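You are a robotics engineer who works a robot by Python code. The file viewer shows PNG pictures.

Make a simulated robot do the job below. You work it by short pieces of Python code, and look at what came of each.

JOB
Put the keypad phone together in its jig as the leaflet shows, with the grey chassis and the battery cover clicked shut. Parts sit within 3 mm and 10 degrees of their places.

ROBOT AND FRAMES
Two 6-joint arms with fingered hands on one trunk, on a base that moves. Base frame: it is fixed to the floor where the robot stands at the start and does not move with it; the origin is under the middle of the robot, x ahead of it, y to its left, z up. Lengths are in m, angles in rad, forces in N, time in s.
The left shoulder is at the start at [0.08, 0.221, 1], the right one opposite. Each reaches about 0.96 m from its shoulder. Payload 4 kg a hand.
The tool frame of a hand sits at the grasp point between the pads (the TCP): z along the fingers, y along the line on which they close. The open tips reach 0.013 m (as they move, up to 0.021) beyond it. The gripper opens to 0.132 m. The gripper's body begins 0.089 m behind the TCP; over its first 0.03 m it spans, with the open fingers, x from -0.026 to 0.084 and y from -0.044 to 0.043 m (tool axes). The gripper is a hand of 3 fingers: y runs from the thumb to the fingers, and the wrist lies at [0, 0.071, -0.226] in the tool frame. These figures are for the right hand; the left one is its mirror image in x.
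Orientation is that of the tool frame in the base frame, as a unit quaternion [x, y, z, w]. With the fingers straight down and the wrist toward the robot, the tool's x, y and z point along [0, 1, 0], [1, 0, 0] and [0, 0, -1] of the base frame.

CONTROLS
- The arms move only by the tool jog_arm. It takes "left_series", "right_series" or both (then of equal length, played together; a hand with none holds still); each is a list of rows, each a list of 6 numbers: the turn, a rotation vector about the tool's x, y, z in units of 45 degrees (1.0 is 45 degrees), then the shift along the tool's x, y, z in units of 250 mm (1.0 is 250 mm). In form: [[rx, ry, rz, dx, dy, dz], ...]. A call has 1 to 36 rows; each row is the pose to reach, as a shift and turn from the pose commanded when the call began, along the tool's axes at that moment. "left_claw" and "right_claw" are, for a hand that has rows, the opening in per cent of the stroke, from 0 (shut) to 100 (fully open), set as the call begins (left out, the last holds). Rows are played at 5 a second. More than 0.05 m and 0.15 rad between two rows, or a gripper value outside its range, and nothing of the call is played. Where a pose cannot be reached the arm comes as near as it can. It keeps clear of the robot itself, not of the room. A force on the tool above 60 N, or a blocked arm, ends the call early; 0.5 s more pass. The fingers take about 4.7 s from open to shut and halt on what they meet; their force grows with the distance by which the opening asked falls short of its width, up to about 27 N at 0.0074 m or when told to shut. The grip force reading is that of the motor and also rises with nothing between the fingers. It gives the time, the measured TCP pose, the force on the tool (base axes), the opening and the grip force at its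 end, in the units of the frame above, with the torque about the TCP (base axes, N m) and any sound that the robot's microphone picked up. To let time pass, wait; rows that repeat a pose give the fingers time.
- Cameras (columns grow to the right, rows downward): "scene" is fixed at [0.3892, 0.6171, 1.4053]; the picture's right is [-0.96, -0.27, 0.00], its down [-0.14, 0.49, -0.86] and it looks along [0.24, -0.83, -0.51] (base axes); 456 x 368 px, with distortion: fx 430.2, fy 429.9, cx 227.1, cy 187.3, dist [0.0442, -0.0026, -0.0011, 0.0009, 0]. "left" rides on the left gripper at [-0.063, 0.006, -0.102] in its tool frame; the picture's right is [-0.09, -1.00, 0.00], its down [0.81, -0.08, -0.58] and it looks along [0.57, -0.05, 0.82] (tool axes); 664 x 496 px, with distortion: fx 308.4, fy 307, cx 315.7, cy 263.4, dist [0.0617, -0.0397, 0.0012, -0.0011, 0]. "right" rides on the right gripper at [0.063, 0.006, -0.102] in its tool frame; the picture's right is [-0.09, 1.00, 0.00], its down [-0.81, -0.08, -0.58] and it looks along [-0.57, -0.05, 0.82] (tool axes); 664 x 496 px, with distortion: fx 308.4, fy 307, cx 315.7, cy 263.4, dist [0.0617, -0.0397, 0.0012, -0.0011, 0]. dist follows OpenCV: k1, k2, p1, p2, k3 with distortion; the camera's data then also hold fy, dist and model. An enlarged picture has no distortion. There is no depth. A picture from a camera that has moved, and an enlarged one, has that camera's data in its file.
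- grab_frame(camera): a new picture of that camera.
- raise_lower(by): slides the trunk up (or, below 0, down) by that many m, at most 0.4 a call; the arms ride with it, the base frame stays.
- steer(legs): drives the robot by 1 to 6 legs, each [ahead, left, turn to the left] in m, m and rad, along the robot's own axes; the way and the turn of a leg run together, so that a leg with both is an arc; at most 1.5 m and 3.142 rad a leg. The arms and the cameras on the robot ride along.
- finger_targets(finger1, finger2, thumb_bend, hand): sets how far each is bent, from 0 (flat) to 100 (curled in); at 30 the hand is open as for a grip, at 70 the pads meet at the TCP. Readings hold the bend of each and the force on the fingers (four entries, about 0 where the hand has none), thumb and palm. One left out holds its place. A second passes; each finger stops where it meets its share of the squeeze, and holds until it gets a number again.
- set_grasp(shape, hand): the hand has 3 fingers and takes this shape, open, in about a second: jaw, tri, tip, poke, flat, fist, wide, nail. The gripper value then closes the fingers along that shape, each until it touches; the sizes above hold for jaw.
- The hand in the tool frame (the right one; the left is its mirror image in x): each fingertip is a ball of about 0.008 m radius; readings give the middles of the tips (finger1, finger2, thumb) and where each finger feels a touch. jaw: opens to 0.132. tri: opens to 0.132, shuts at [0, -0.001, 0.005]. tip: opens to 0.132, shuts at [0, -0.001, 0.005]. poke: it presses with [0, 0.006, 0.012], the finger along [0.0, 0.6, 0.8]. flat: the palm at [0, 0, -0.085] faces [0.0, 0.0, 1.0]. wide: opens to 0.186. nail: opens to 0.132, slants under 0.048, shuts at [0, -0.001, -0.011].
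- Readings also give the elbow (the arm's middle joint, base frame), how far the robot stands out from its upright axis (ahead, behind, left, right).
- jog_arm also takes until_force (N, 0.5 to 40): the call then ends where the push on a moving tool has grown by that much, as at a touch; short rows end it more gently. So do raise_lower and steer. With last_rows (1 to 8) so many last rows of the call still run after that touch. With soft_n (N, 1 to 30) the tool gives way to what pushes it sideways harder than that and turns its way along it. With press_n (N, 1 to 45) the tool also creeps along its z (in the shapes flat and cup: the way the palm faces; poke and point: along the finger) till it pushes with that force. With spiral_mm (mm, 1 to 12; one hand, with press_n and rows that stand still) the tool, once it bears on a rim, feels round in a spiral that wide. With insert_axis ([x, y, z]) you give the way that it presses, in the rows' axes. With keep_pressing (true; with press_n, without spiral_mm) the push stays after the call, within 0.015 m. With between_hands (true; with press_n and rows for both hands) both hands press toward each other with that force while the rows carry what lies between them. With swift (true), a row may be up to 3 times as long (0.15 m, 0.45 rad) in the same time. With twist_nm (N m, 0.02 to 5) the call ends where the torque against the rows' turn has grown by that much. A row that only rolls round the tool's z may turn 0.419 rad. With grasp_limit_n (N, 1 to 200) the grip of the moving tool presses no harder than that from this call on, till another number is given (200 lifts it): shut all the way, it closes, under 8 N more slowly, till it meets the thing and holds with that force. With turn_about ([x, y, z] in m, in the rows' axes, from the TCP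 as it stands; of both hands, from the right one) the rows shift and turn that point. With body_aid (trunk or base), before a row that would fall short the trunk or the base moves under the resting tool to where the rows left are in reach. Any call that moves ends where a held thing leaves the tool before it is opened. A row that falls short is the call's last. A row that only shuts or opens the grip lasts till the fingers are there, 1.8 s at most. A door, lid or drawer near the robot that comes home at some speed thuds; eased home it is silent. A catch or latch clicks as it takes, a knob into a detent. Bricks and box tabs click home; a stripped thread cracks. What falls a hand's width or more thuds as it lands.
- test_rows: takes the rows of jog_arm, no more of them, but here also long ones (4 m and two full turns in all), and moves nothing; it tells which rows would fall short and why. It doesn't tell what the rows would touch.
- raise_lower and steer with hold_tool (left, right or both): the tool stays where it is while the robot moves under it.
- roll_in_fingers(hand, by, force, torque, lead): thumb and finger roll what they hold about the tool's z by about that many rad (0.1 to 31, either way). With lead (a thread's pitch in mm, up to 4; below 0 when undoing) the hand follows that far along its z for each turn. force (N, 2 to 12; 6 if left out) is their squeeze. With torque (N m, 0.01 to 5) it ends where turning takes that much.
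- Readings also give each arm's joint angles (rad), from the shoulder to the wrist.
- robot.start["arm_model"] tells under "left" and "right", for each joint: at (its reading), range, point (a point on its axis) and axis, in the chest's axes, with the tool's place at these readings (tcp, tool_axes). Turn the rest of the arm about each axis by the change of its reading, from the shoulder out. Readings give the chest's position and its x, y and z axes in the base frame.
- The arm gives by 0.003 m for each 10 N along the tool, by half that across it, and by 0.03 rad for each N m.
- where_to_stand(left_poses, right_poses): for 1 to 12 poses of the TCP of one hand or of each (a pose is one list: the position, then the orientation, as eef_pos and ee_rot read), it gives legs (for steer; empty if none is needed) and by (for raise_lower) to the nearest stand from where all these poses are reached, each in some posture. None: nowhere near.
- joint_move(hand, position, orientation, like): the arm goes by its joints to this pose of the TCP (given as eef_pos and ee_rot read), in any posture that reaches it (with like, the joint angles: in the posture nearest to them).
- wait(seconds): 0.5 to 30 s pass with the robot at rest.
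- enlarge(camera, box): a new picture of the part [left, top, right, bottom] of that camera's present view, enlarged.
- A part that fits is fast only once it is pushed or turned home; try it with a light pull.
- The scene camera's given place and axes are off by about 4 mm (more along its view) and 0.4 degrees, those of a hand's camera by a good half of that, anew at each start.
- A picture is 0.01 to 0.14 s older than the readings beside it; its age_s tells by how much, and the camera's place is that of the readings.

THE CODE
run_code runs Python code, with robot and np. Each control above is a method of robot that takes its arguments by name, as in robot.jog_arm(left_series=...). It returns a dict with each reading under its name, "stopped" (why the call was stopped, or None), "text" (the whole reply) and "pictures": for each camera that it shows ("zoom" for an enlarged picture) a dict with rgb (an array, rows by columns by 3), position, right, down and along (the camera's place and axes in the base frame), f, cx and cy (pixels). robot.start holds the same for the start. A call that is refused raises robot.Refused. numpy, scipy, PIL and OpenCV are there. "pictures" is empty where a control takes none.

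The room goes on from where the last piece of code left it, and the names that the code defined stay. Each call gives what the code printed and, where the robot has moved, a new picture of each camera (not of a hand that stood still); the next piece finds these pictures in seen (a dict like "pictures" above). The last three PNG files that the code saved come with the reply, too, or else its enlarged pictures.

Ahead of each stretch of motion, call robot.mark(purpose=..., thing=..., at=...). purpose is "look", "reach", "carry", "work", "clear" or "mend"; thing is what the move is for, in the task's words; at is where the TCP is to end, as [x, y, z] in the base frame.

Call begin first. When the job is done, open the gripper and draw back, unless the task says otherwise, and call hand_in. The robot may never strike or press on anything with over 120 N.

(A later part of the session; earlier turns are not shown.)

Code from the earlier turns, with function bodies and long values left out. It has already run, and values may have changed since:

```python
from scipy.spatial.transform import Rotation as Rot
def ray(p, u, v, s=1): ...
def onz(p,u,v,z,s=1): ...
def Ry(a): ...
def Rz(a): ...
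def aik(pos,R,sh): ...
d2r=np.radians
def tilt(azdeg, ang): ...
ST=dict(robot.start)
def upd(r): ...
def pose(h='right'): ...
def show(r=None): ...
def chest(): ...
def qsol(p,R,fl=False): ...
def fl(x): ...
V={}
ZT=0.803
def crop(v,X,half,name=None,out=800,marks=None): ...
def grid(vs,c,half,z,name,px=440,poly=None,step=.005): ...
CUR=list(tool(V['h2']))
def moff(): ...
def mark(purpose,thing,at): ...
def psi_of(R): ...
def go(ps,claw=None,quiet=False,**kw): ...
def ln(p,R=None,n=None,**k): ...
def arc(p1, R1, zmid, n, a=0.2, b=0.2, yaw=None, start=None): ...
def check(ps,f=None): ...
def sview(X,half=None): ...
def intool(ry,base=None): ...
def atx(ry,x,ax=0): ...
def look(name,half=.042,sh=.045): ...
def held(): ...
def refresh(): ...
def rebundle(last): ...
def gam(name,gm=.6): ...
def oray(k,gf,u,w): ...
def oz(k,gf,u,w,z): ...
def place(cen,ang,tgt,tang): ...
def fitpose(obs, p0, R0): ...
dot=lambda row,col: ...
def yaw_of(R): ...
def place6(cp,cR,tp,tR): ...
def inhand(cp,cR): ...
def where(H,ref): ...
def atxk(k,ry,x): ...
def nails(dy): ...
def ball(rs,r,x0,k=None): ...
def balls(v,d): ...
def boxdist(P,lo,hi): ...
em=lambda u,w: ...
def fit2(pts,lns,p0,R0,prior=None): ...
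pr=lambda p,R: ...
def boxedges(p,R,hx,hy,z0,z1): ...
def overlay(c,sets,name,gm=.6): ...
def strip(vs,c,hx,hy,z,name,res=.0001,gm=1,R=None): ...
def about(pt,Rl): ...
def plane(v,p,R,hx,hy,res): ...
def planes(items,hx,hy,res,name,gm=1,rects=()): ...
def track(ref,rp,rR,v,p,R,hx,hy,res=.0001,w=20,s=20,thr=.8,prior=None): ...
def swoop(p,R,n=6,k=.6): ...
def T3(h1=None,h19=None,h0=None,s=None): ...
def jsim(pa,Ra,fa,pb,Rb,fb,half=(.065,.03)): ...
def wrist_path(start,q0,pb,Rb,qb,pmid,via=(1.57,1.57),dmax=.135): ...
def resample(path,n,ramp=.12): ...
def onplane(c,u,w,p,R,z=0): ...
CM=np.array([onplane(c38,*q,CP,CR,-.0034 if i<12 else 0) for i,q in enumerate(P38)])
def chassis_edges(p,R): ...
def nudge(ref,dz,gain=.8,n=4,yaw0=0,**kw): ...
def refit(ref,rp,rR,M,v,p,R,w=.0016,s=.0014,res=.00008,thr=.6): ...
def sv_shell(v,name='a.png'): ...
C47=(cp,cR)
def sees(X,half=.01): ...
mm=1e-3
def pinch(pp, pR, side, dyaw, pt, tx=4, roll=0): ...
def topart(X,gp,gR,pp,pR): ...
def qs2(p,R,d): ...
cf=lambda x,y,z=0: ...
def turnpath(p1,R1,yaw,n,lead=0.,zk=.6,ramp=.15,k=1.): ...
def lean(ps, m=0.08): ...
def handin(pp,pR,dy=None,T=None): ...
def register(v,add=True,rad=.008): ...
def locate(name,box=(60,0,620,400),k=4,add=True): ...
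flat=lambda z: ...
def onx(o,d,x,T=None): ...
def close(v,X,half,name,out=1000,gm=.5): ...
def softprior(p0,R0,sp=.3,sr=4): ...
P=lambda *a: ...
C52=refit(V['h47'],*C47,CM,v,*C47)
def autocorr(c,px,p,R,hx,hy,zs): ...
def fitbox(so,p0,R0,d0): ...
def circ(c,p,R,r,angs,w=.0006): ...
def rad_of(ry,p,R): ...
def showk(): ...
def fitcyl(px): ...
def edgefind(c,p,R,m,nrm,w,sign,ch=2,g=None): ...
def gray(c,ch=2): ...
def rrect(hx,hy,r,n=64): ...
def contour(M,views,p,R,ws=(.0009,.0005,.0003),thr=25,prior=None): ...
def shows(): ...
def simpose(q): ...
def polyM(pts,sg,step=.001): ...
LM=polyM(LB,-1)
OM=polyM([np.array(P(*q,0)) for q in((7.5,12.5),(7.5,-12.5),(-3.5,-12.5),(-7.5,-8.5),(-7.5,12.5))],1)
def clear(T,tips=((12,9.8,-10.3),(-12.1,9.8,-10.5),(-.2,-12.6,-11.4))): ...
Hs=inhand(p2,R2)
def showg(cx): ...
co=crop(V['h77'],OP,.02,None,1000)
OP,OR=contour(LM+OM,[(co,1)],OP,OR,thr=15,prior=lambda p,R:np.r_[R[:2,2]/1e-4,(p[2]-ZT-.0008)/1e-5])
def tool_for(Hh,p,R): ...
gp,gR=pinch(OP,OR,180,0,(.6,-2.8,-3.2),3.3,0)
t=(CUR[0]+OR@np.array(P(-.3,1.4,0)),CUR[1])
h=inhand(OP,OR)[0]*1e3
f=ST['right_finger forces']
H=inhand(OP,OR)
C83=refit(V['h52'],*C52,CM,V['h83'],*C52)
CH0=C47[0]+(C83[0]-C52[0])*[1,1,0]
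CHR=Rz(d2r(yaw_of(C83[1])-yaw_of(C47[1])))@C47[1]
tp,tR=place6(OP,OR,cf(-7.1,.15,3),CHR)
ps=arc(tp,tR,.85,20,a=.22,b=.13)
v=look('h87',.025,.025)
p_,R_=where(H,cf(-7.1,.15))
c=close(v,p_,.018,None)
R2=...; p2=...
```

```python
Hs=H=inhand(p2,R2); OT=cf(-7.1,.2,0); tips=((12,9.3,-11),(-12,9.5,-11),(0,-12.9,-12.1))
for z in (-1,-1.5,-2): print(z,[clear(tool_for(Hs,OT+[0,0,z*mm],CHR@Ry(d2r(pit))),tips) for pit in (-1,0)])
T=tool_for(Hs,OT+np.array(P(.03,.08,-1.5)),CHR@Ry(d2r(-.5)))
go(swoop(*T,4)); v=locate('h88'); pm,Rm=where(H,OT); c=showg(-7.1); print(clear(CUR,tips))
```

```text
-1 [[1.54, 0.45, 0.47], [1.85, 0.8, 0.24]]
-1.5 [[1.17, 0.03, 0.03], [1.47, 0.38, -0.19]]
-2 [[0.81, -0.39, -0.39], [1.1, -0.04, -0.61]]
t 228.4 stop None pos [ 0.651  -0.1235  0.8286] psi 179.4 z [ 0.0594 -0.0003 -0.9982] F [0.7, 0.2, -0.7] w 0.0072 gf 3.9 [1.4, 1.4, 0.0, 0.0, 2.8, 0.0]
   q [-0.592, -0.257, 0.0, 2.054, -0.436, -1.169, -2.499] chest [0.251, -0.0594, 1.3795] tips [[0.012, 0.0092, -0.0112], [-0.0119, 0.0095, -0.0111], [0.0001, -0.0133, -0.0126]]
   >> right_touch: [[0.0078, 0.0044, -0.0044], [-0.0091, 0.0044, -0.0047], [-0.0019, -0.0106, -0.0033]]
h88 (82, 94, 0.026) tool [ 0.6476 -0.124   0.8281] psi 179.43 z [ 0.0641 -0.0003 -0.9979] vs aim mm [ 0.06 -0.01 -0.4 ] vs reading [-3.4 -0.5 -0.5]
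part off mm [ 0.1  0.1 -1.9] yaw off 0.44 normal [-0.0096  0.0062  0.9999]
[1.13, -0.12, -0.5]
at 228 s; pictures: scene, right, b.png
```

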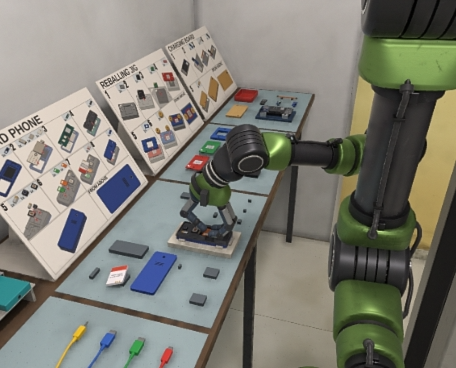

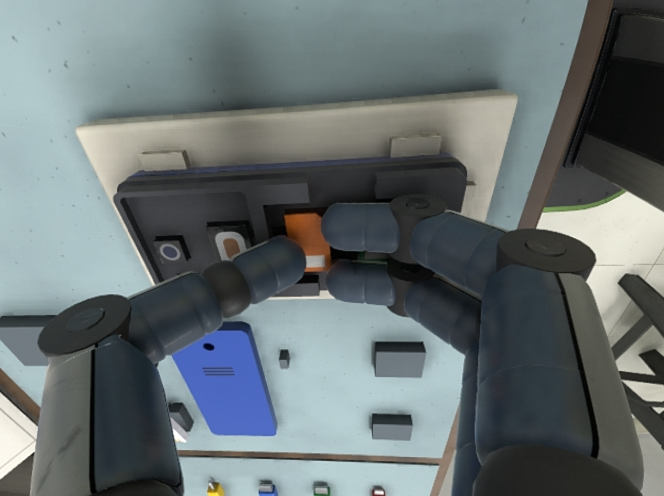

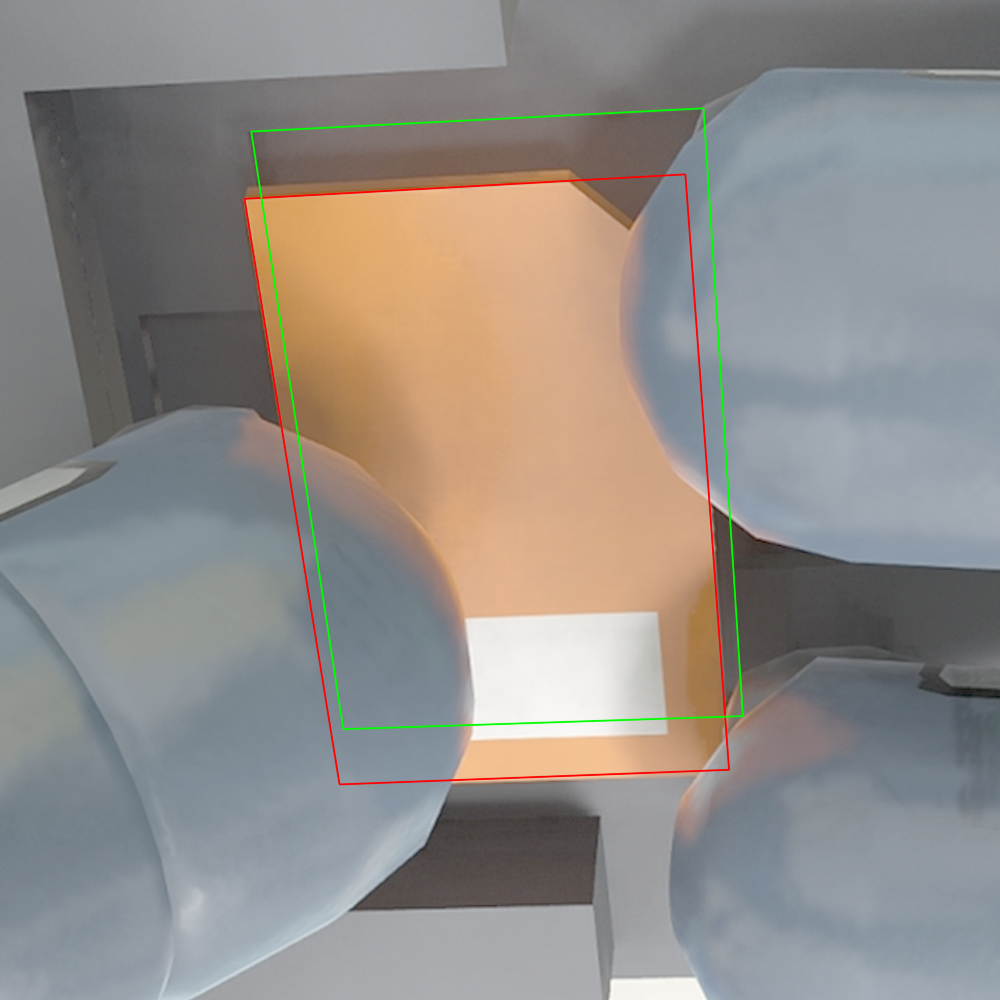

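```python
sv=sview(CUR[0]); cs=crop(sv,pm,.025,None,900)
q=contour(LM,[(c,1),(cs,.6)],pm,Rm,thr=15,prior=lambda p,R:np.r_[(p-pm)/.0005,Rot.from_matrix(R@Rm.T).as_rotvec()/.005])
C88=refit(V['h52'],*C52,CM,v,*C52)
print((q[0]-OT)@CHR*1e3,[np.round(onplane(c,*x,*q)*1e3,2) for x in((245,199),(460,783),(675,778),(570,181),(720,620))])
print([np.round(onplane(c,*x,cf(-7.1,0,-5.85),CHR)*1e3,2) for x in((250,131),(140,314),(255,311))])
```

```text
contour [19, 24] res 0.009 [ 0.6503 -0.1251  0.832 ] yaw -0.79 [0.0016 0.0081 1.    ]
refit n 6 res 0.012 off [-0.15 -0.01 12.71] yaw 0.27 [-0.0042  0.0048  1.    ]
[ 0.0807  0.0683 -1.8661] [array([  7.48, -12.43,   0.  ]), array([ 2.85, 12.72,  0.  ]), array([-5.42, 12.8 ,  0.  ]), array([ -3.64, -12.48,   0.  ]), array([-7.58,  5.59,  0.  ])]
[array([  7.93, -12.75,   0.  ]), array([12.98, -5.78,  0.  ]), array([ 8.76, -5.69,  0.  ])]
at 228 s; pictures: 1827_zoom.png
```

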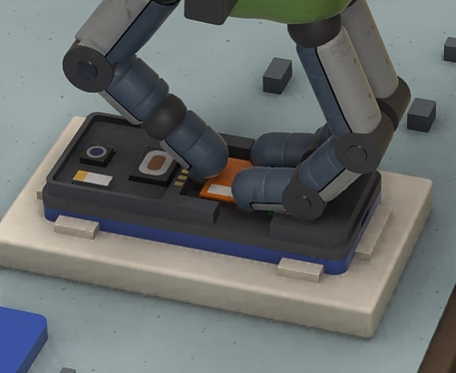

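```python
mark('clear','orange SIM card',CUR[0]+[0,0,.022])
go([tuple(CUR)]*1+ln(CUR[0]+[-.002,0,.022],None,n=5),claw=9.3); v=locate('h89')
c=close(v,cf(-15,0,-5),.026,None); cs=crop(sview(cf(-15,0)),cf(-15,0,-3),.028,None,900)
q=contour(LM,[(c,1),(cs,.5)],cf(-7.1,.15,-5.95),CHR,thr=15); print((q[0]-CH0)@CHR*1e3)
for cc,nm in((c,'b.png'),(cs,'a.png')): overlay(cc,[boxedges(cf(-7.1,.15,-5.85),CHR,.0079,.0129,0,0)],nm,.45)
```

```text
t 230.5 stop None pos [ 0.6484 -0.124   0.849 ] psi 179.6 z [ 0.0622 -0.0002 -0.9981] F [0.2, 0.4, 0.2] w 0.0117 gf 0.0 [0.1, 0.0, 0.0, 0.0, 0.0, 0.0]
   q [-0.595, -0.253, 0.0, 2.115, -0.429, -1.229, -2.525] chest [0.251, -0.0594, 1.3795] tips [[0.012, 0.0144, -0.0098], [-0.012, 0.0139, -0.0113], [-0.0008, -0.0153, -0.0117]]
h89 (115, 131, 0.019) tool [ 0.6453 -0.1239  0.8498] psi 179.43 z [ 0.0643  0.0001 -0.9979] vs aim mm [-0.29  0.04 -0.27] vs reading [-3.1  0.1  0.8]
contour [30, 26] res 0.011 [ 0.6503 -0.125   0.8279] yaw -0.22 [0.0049 0.0036 1.    ]
[-6.9664  0.3164 -5.9648]
at 230 s; pictures: scene, right, b.png, a.png
```

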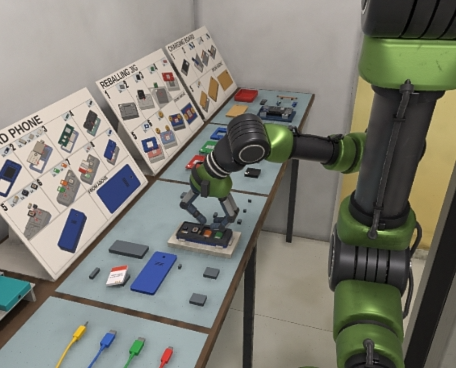

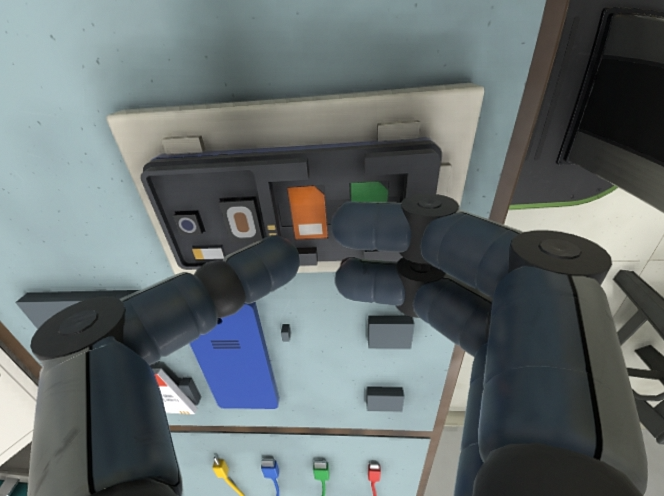

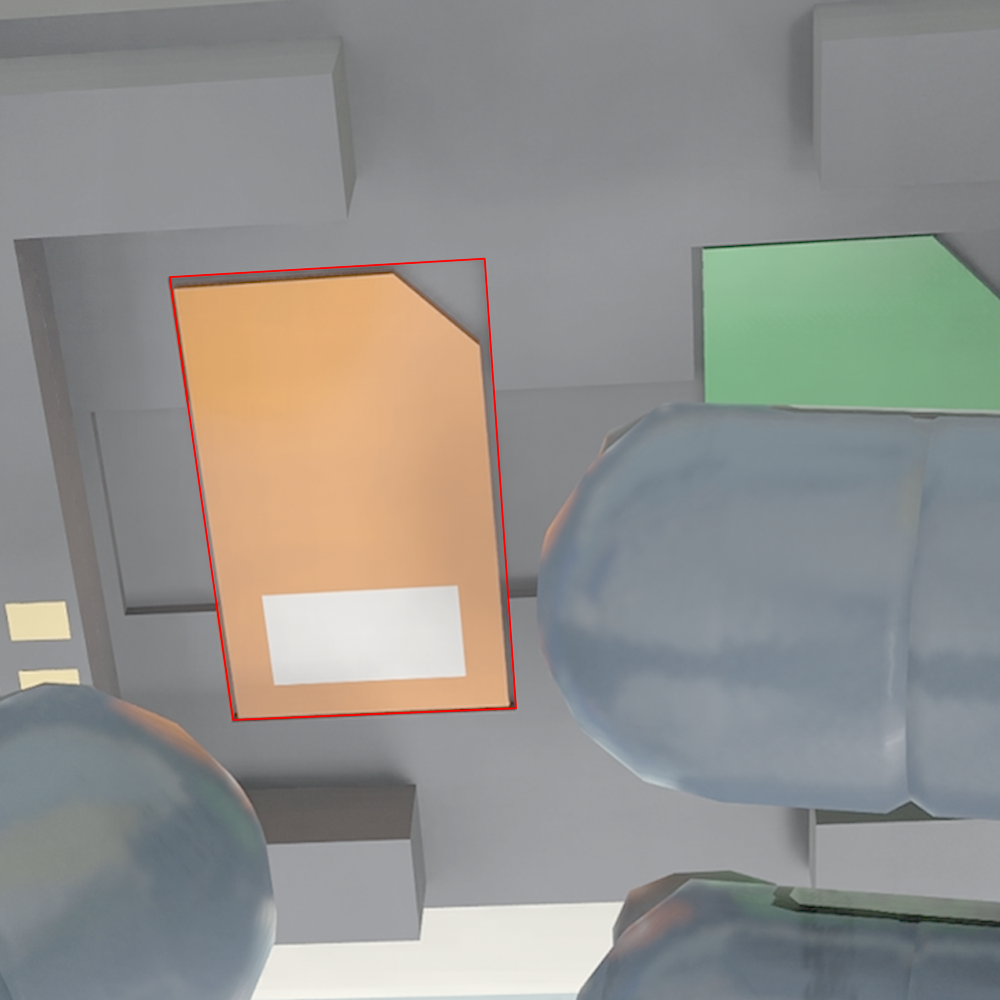

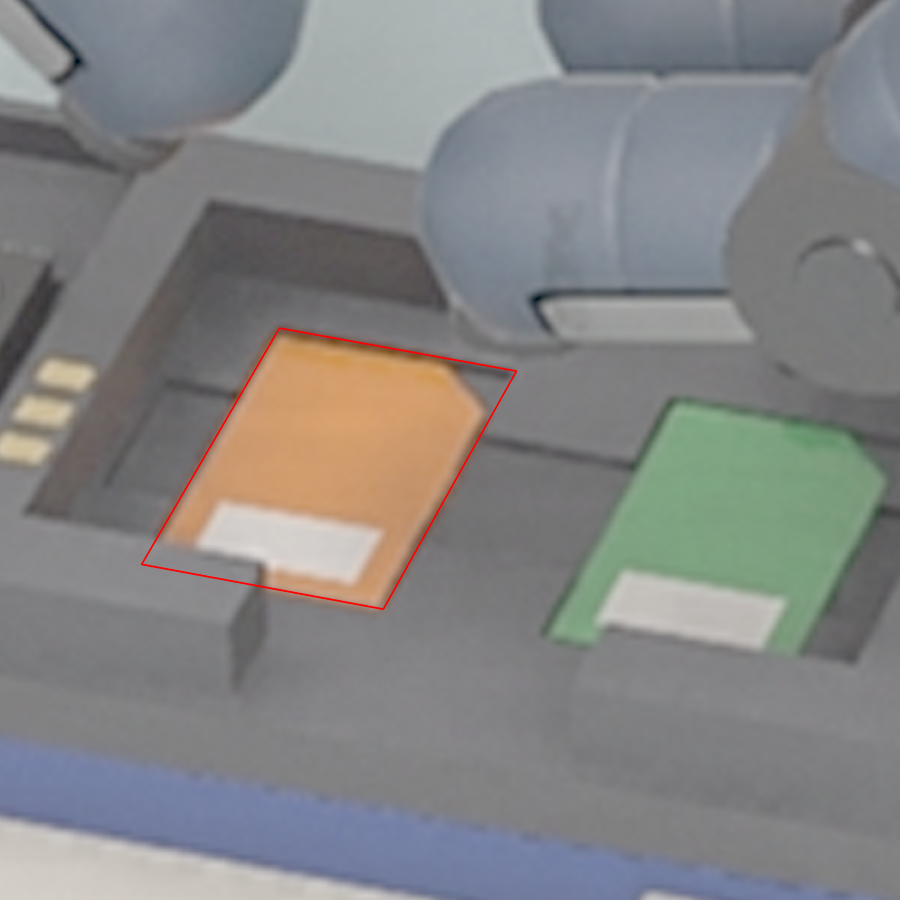

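```python
XB=np.array([.788,.039,.812]); svB=sview(XB); b1=crop(svB,XB,.042,'a.png',900); gam('a.png',.8)
b2=crop(V['h50'],XB,.042,'b.png',900); b3=crop(V['h68'],XB,.042,'c.png',900)
```

```text
at 230 s; pictures: a.png, b.png, c.png
```

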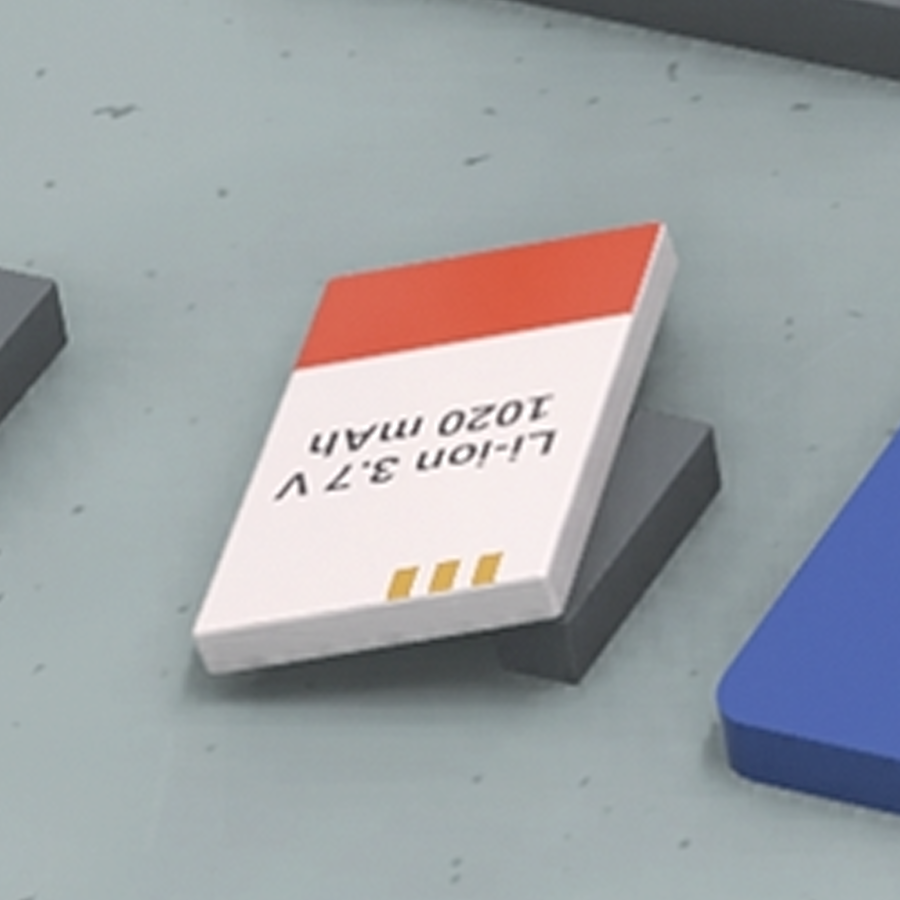

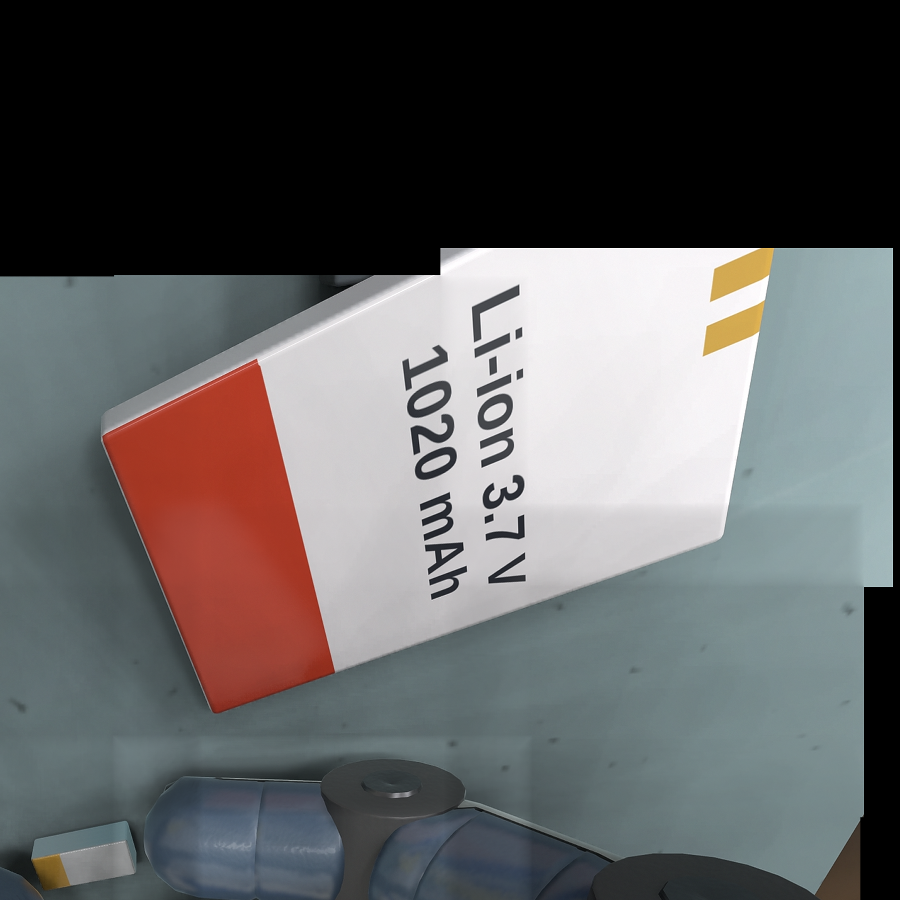

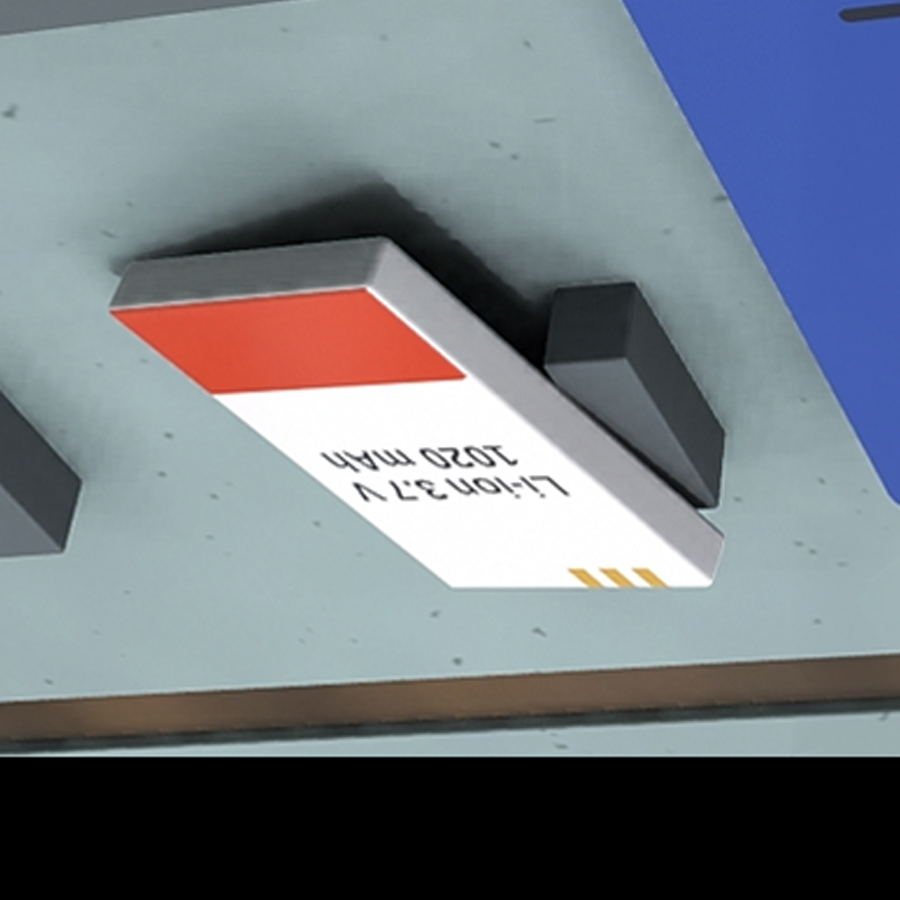

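```python
so=[(m,ray(b1,*q)) for m,q in(((1,-1,0),(193,634)),((1,1,0),(549,576)),((-1,1,0),(665,221)),((-1,-1,0),(329,279)),((1,-1,-1),(210,674)),((1,1,-1),(563,617)),((-1,1,-1),(680,260)))]
so+=[(m,ray(b2,*q)) for m,q in(((-1,1,0),(101,438)),((-1,-1,0),(213,715)),((1,-1,0),(723,536)),((-1,1,-1),(104,410)))]
so+=[(m,ray(b3,*q)) for m,q in(((-1,-1,0),(108,311)),((-1,1,0),(367,286)),((1,1,0),(711,588)),((1,-1,0),(451,588)),((-1,-1,-1),(131,261)),((-1,1,-1),(386,236)),((1,1,-1),(725,536)))]
BP,BR,BD=fitbox(so,XB,tilt(12,17)@Rz(d2r(102)),[26.5,17,5.5])
BK=[onz(b3,*q,ZT+.008) for q in((546,365),(627,359),(717,507))]; print('block',np.round(BK,4),np.round((np.array(BK)-BP)@BR*1e3,1))
gp,gR=pinch(BP,BR,90,0,(0,-2.4,-4.3),2.5,0); print(gp,psi_of(gR),qsol(gp,gR))
for dy in (40.5,48): handin(BP,BR,dy,T=(gp,gR)); handin(np.array([.78,.04,ZT]),np.eye(3),dy,T=(gp,gR))
BT=cf(-20.15,.15,0); tp,tR=place6(BP,BR,BT,CHR) if False else tool_for((gR.T@(BP-gp),gR.T@BR),BT,CHR)
print([(z,round(qs2(gp,gR,(0,0,z)),2),round(qs2(tp,tR,(0,0,z)),2)) for z in (0,.05,.08,.1,.12,.14,.16)])
```

```text
[0.7907 0.0368 0.8129] dims [26.2462 16.7922  4.9676] yaw 105.9 n [ 0.2075 -0.0059  0.9782] y [-0.9393 -0.2805  0.1976] tilt 12.0 [0.09 0.39 0.12 0.01 0.12 0.1  0.25 0.33 0.17 0.11 0.35 0.09 0.14 0.21 0.19 0.21 0.09 0.19]
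block [[0.7741 0.0276 0.811 ]
 [0.7664 0.028  0.811 ]
 [0.7673 0.0555 0.811 ]] [[-4.4 17.8 -5.2]
 [-2.  24.9 -6.8]
 [24.2 16.4 -6.8]]
[0.7877 0.0362 0.809 ] -163.5345371197399 [-0.5971  0.3826  0.      1.2853 -0.1219 -1.1384 -2.7832]
balls [[-12.0, 22.5, 5.3], [12.0, 22.9, 6.0], [-0.0, -17.7, 8.7]] f1 [[-7.2, 17.0, -2.1], [-16.8, 17.0, -2.1]] f2 [[7.2, 17.4, -1.4], [16.8, 17.4, -1.4]] th [[-4.8, -16.8, -1.5], [4.8, -16.8, -1.5]]
balls [[-6.1, -21.1, 18.8], [-12.8, 1.9, 21.1], [29.1, 1.7, 14.9]] f1 [[-3.8, -14.9, 10.8], [-1.1, -24.1, 10.2]] f2 [[-7.9, -1.2, 12.5], [-10.5, 8.1, 13.1]] th [[27.5, -3.1, 4.9], [24.8, 6.1, 5.5]]
balls [[-12.0, 26.3, 5.0], [12.0, 26.4, 5.7], [-0.0, -21.5, 8.7]] f1 [[-7.2, 21.1, -2.5], [-16.8, 21.1, -2.5]] f2 [[7.2, 21.1, -1.9], [16.8, 21.1, -1.9]] th [[-4.8, -21.1, -1.5], [4.8, -21.1, -1.5]]
balls [[-9.7, -22.1, 19.3], [-16.2, 0.9, 21.5], [32.7, 2.8, 14.2]] f1 [[-7.7, -16.0, 11.1], [-5.0, -25.2, 10.5]] f2 [[-11.5, -2.2, 12.7], [-14.2, 7.0, 13.3]] th [[31.5, -1.9, 4.0], [28.8, 7.3, 4.6]]
[(0, np.float64(0.22), np.float64(-0.19)), (0.05, np.float64(0.24), np.float64(-0.08)), (0.08, np.float64(0.26), np.float64(-0.01)), (0.1, np.float64(0.27), np.float64(0.04)), (0.12, np.float64(0.29), np.float64(0.09)), (0.14, np.float64(0.27), np.float64(0.14)), (0.16, np.float64(-0.01), np.float64(0.2))]
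at 230 s; pictures: none, as the robot has not moved
```

```python
svC=sview([.72,.006,.806],42); gC=grid([svC,'h58'],(.72,.006),.07,ZT+.007,'a.png',760)
for tx in (1,0,-2):
    cp,cR=pinch(np.array([.72,.006,ZT+.007]),Rz(d2r(-91)),90,0,(0,-2.5,-4.3),tx,0); p2_,R2_=pinch(cf(0,0,1.2),CHR,90,0,(0,-2.5,-4.3),tx,0)
    print(tx,[(z,float(round(qs2(cp,cR,(0,0,z)),2)),float(round(qs2(cp+[0,0,.012],cR,(0,0,z)),2)),float(round(qs2(p2_+[0,0,.008],R2_,(0,0,z)),2))) for z in (.08,.1,.11,.12,.13,.14,.15)])
print(aik(cp,cR,chest()+[.0766,-.221,.12]),aik(cp,cR,chest()+[.0766,-.221,.13]))
```

```text
1 [(0.08, 0.11, 0.06, 0.01), (0.1, 0.21, 0.14, 0.06), (0.11, 0.1, 0.19, 0.08), (0.12, -1.0, 0.13, 0.11), (0.13, -1.0, -1.0, 0.13), (0.14, -1.0, -1.0, 0.16), (0.15, -1.0, -1.0, 0.18)]
0 [(0.08, 0.11, 0.06, 0.02), (0.1, 0.2, 0.14, 0.06), (0.11, 0.17, 0.19, 0.09), (0.12, 0.01, 0.19, 0.11), (0.13, -1.0, 0.05, 0.14), (0.14, -1.0, -1.0, 0.17), (0.15, -1.0, -1.0, 0.19)]
-2 [(0.08, 0.11, 0.07, 0.03), (0.1, 0.19, 0.14, 0.08), (0.11, 0.24, 0.19, 0.11), (0.12, 0.17, 0.23, 0.13), (0.13, 0.0, 0.19, 0.16), (0.14, -1.0, 0.05, 0.19), (0.15, -1.0, -1.0, 0.21)]
[ 0.5569  0.6089  0.      0.5179  0.3442 -1.7025  0.5186] [ 0.5569  0.6762  0.      0.3546  0.3414 -1.6121  0.4862]
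at 230 s; pictures: a.png
```

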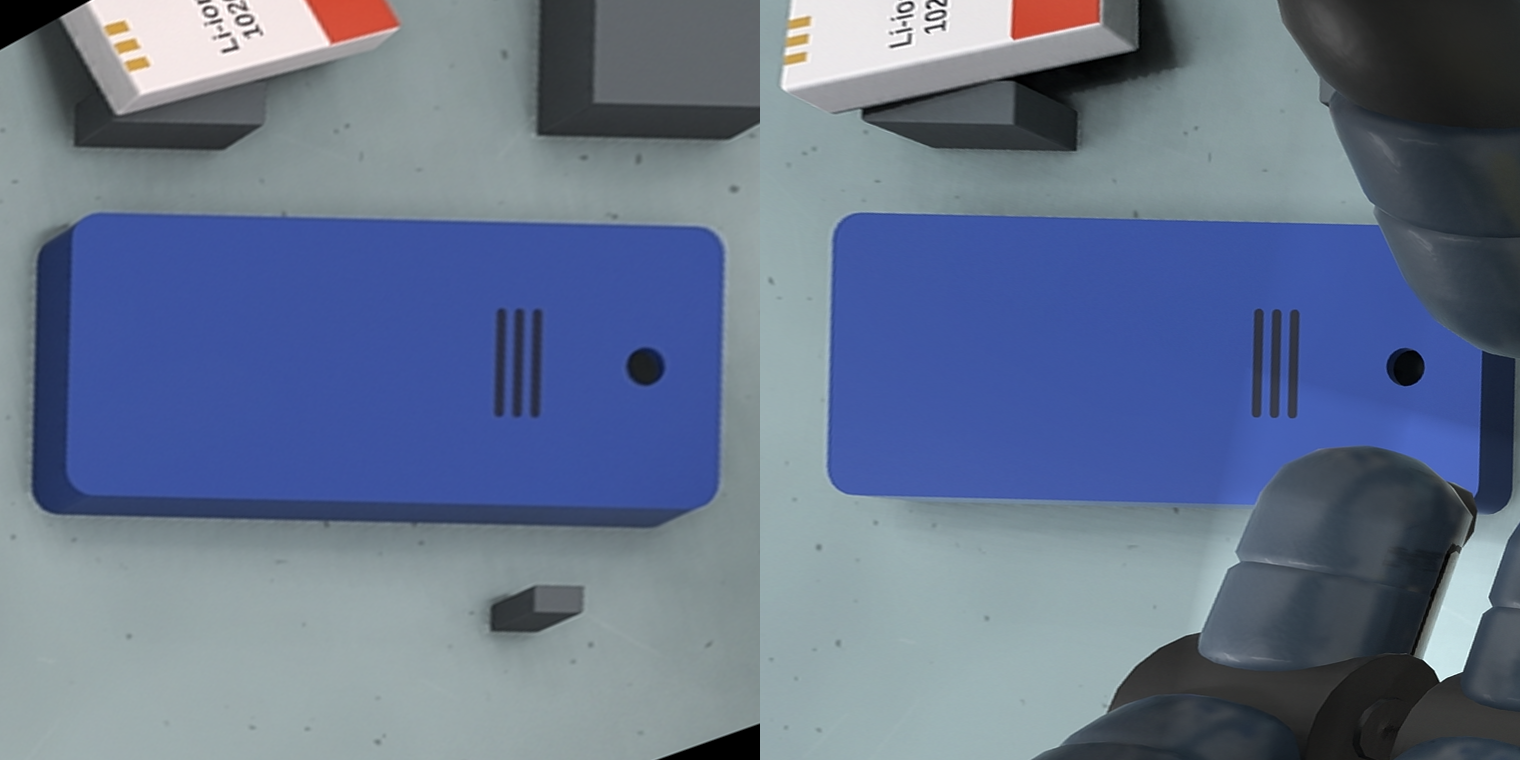

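```python
mark('reach','battery',gp)
p0=pose()[0]; r=upd(robot.raise_lower(by=.11,hold_tool='right')); show(r); v=locate('h90')
gp,gR=pinch(BP,BR,90,0,(0,-2.6,-4.3),2.5,0)
ps=arc(gp+BR[:,2]*.009,gR,.852,17,a=.01,b=.22); print(np.round([p for p,R in ps],3)[::2])
if check(ps):
    go(ps,claw=23.5); v=look('h91',.042,.045); handin(BP,BR); overlay(v['ch'],[boxedges(BP,BR,*BD[:2],-BD[2],0)],'b.png',1); print(inhand(BP,BR)[0]*1e3)
```

```text
t 232.8 stop None pos [ 0.6485 -0.1242  0.849 ] psi 179.6 z [ 0.0622 -0.0002 -0.9981] F [0.2, -0.3, -0.7] w 0.0117 gf 0.1 [0.1, 0.0, 0.0, 0.0, 0.0, 0.0]
   q [-0.595, -0.258, 0.0, 1.799, -0.506, -0.941, -2.361] chest [0.2516, -0.0591, 1.4906] tips [[0.012, 0.0144, -0.0098], [-0.012, 0.0139, -0.0113], [-0.0008, -0.0153, -0.0117]]
h90 (123, 136, 0.024) tool [ 0.6454 -0.1242  0.8498] psi 179.41 z [ 0.0643 -0.0002 -0.9979] vs aim mm [ 0.12 -0.27  0.06] vs reading [-3.1  0.   0.8]
[[ 0.647 -0.122  0.852]
 [ 0.66  -0.108  0.852]
 [ 0.683 -0.082  0.852]
 [ 0.711 -0.051  0.852]
 [ 0.74  -0.019  0.852]
 [ 0.766  0.01   0.849]
 [ 0.784  0.03   0.837]
 [ 0.789  0.036  0.824]
 [ 0.789  0.036  0.818]]
step 0.022 0.038 margins [0.63, 0.58, 0.51, 0.43, 0.36, 0.3, 0.27, 0.27, 0.27, 0.27] [-0.5953  0.4487  0.      0.879  -0.1531 -0.8011 -2.7291]
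every row is in reach
t 236.6 stop None pos [0.7934 0.0387 0.8167] psi -163.6 z [-0.169   0.0174 -0.9855] F [-0.5, 0.2, -0.1] w 0.0309 gf 0.0 [0.0, 0.0, 0.1, 0.1, 0.0, 0.1]
   q [-0.597, 0.457, 0.0, 0.869, -0.154, -0.796, -2.726] chest [0.2536, -0.0595, 1.4908] tips [[0.012, 0.0238, -0.0107], [-0.0117, 0.0244, -0.0112], [0.0004, -0.0251, -0.0119]]
h91 (58, 63, 0.032) tool [0.79   0.0366 0.8176] psi -163.54 z [-0.167   0.0191 -0.9858] vs aim mm [ 0.63  0.54 -0.24] vs reading [-3.4 -2.1  0.9]
balls [[-11.7, 26.2, 13.9], [12.3, 26.2, 14.6], [0.3, -22.6, 17.6]] f1 [[-6.9, 21.0, 6.3], [-16.5, 21.0, 6.3]] f2 [[7.5, 21.0, 7.0], [17.1, 21.0, 7.0]] th [[-4.5, -22.2, 7.4], [5.1, -22.2, 7.4]]
[ 0.3317 -1.4246  4.549 ]
at 237 s; pictures: scene, right, left, a.png, b.png
```

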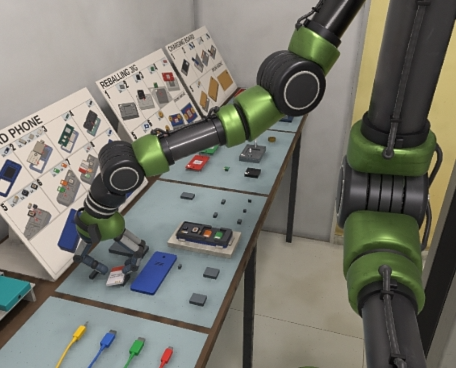

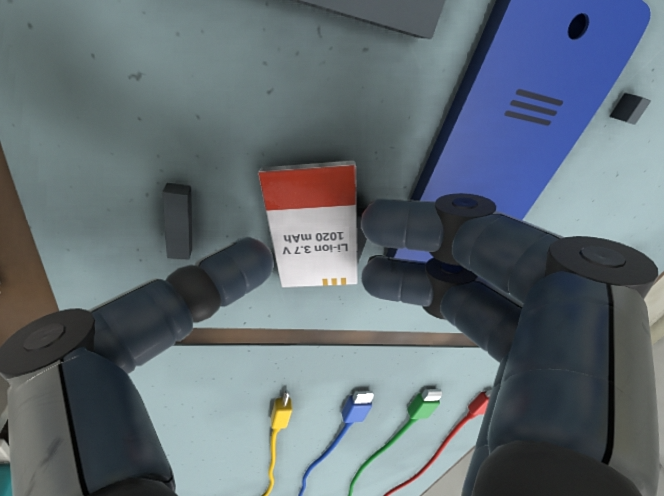

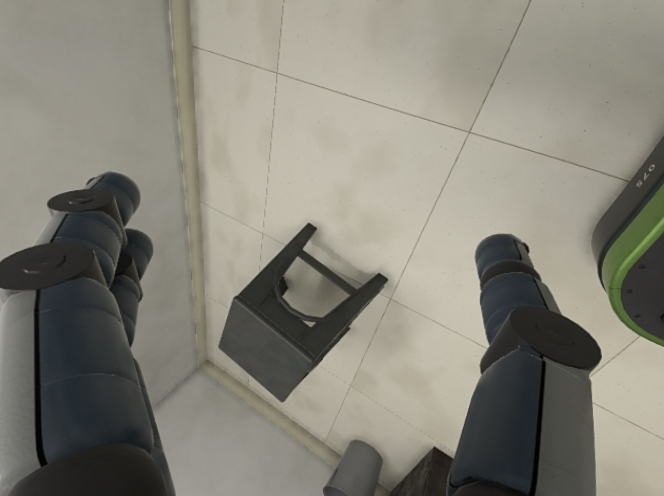

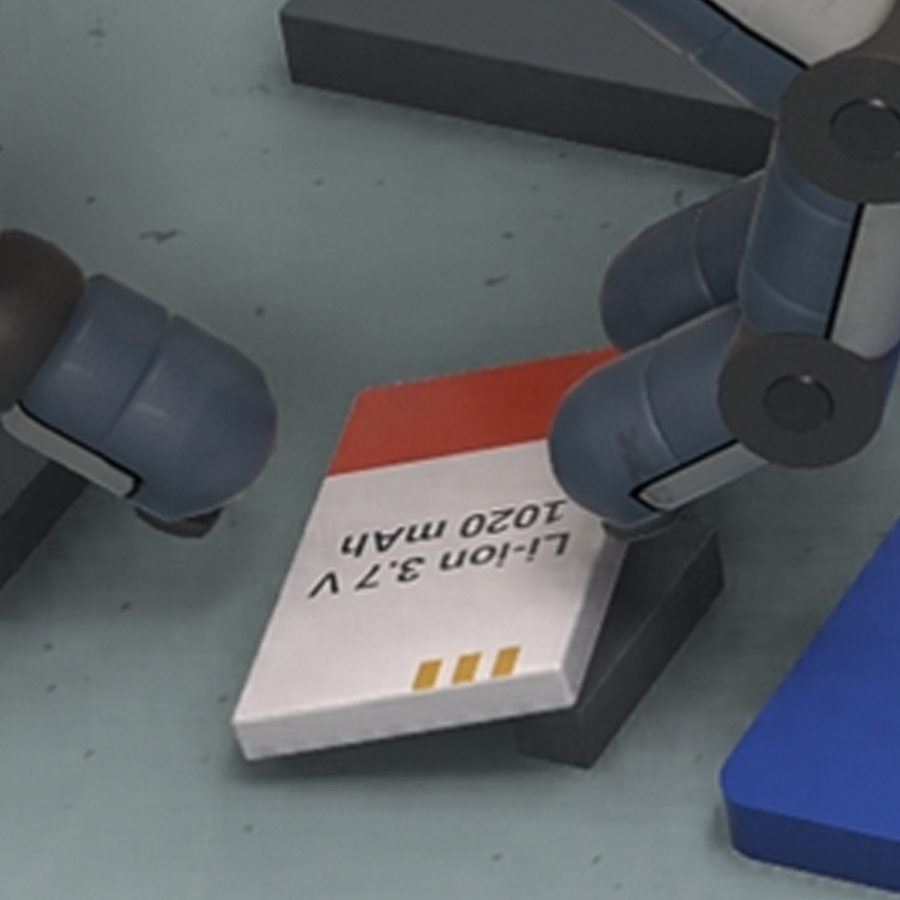

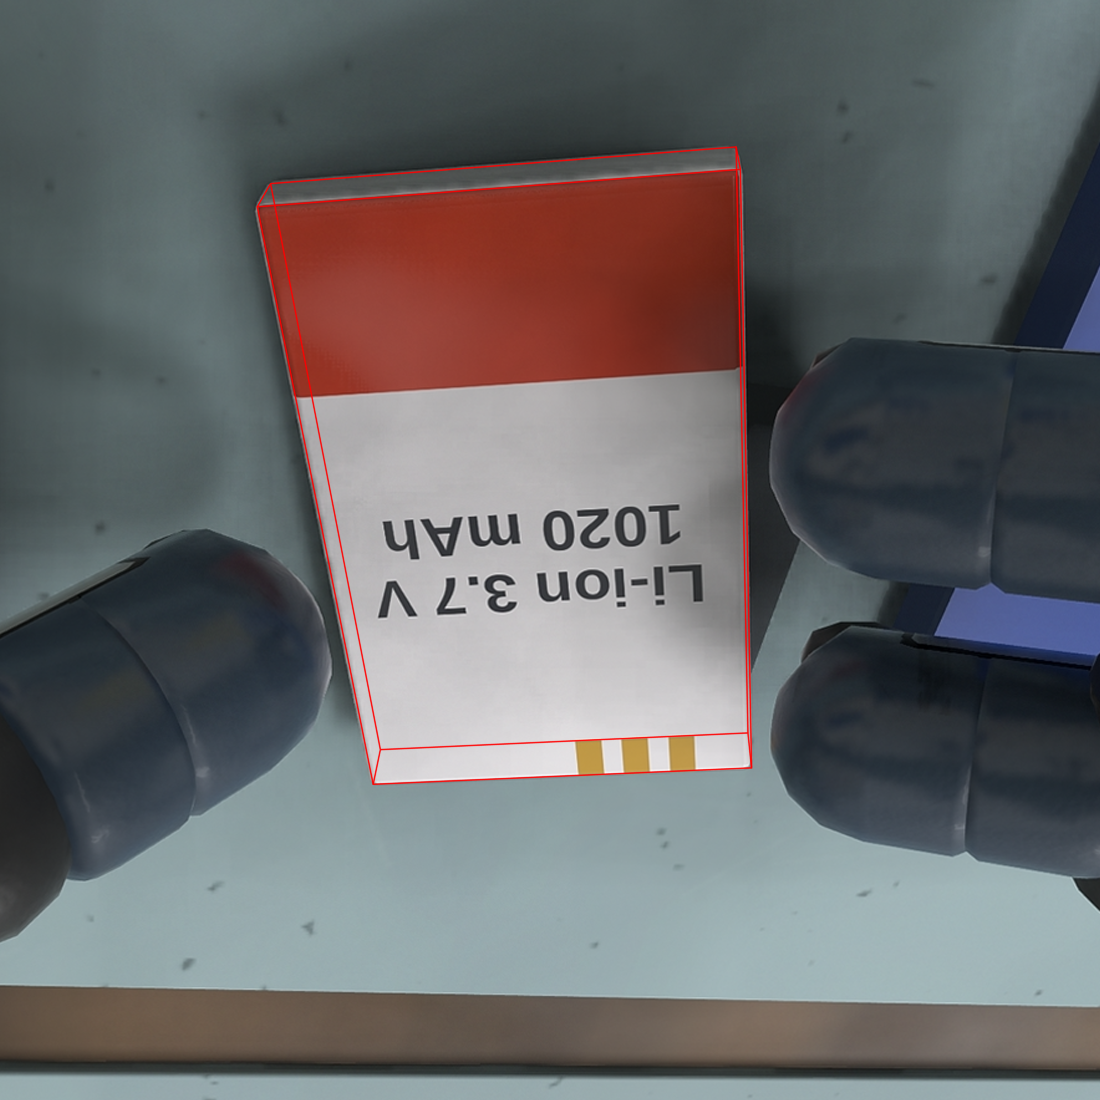

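```python
gp,gR=pinch(BP,BR,90,0,(0,-2.5,-4.5),2.5,0)
go(swoop(gp,gR,5,k=.9),quiet=True); v=locate('h92'); h=inhand(BP,BR)[0]*1e3; print(h,ST['right_finger forces'])
if abs(h[0])<2 and abs(h[1]+2.5)<1.3 and -5.3<h[2]<-4.0:
    go([tuple(CUR)]*4,claw=13,grasp_limit_n=5); v=look('h93',.042,.045)
    overlay(v['ch'],[boxedges(BP,BR,*BD[:2],-BD[2],0)],'b.png',1); overlay(v['cs'],[boxedges(BP,BR,*BD[:2],-BD[2],0)],'a.png',1)
```

```text
h92 (50, 51, 0.027) tool [0.7873 0.0359 0.8095] psi -163.52 z [-0.1667  0.0191 -0.9858] vs aim mm [-0.3  -0.26  0.67] vs reading [-2.9 -0.9  0.5]
[-0.1251 -2.958  -3.8806] [0.0, 0.1, 0.1, 0.0, 0.0, 0.1]
at 238 s; pictures: scene, right, 1905_zoom.png, 1906_zoom.png, 1907_zoom.png
```

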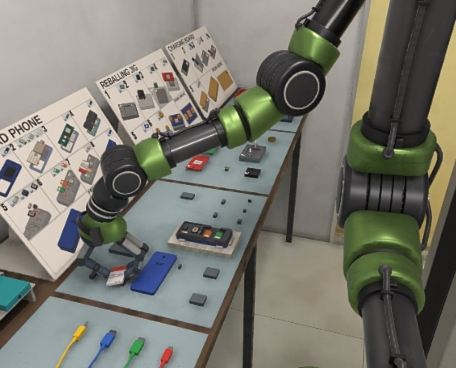

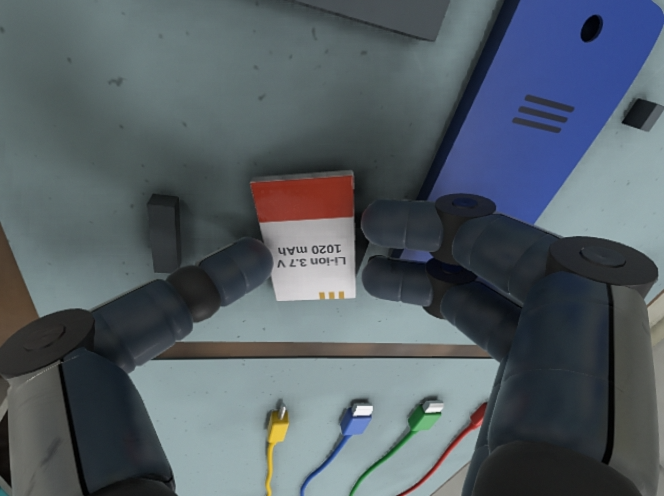

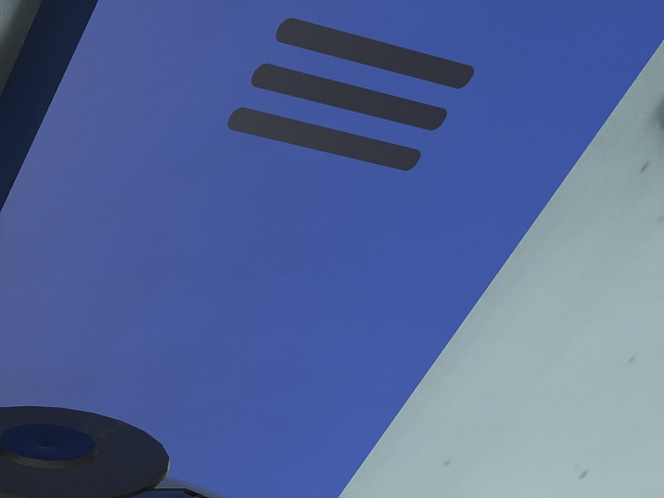

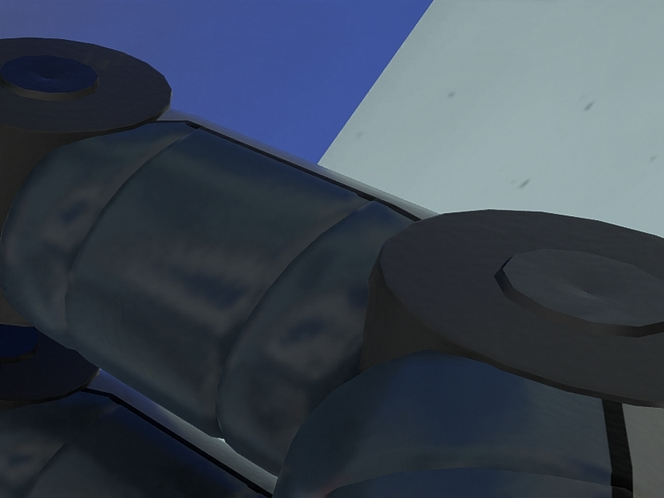

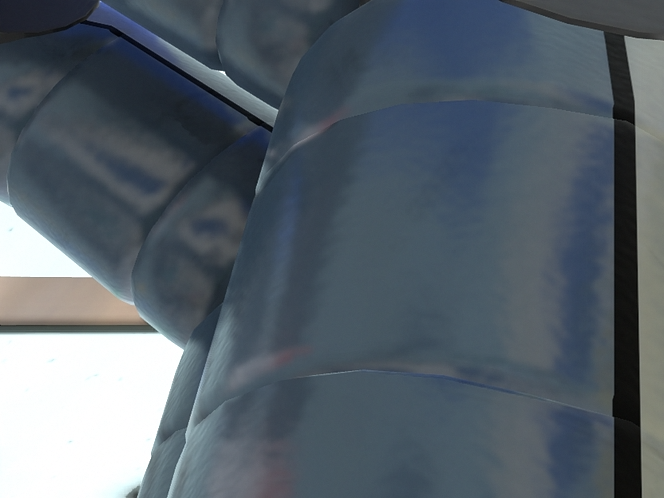

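```python
t=(CUR[0]-[0,0,.0007],CUR[1])
go([t]*4,claw=13,grasp_limit_n=5); v=look('h93',.042,.045); print(inhand(BP,BR)[0]*1e3)
overlay(v['ch'],[boxedges(BP,BR,*BD[:2],-BD[2],0)],'b.png',1); overlay(v['cs'],[boxedges(BP,BR,*BD[:2],-BD[2],0)],'a.png',1)
```

```text
t 239.3 stop None pos [0.7903 0.0372 0.8087] psi -163.6 z [-0.1705  0.0186 -0.9852] F [0.0, -0.5, 1.7] w 0.0237 gf 4.7 [2.4, 2.2, 0.1, 0.0, 5.4, 0.0]
   q [-0.599, 0.461, 0.0, 0.836, -0.159, -0.766, -2.717] chest [0.2534, -0.0597, 1.4908] tips [[0.0124, 0.0195, -0.0109], [-0.0123, 0.02, -0.0112], [0.0007, -0.0195, -0.0125]]
   >> right_mean force: [1.11, -0.42, 1.36]
   >> right_touch: [[0.0107, 0.0149, -0.0036], [-0.012, 0.0146, -0.0039], [0.0016, -0.0191, -0.0014]]
h93 (43, 45, 0.02) tool [0.7874 0.0362 0.8091] psi -163.55 z [-0.1663  0.0197 -0.9859] vs aim mm [0.12 0.28 0.25] vs reading [-2.9 -1.   0.4]
[ 0.075  -2.7024 -4.3077]
at 239 s; pictures: scene, right, b.png, a.png
```

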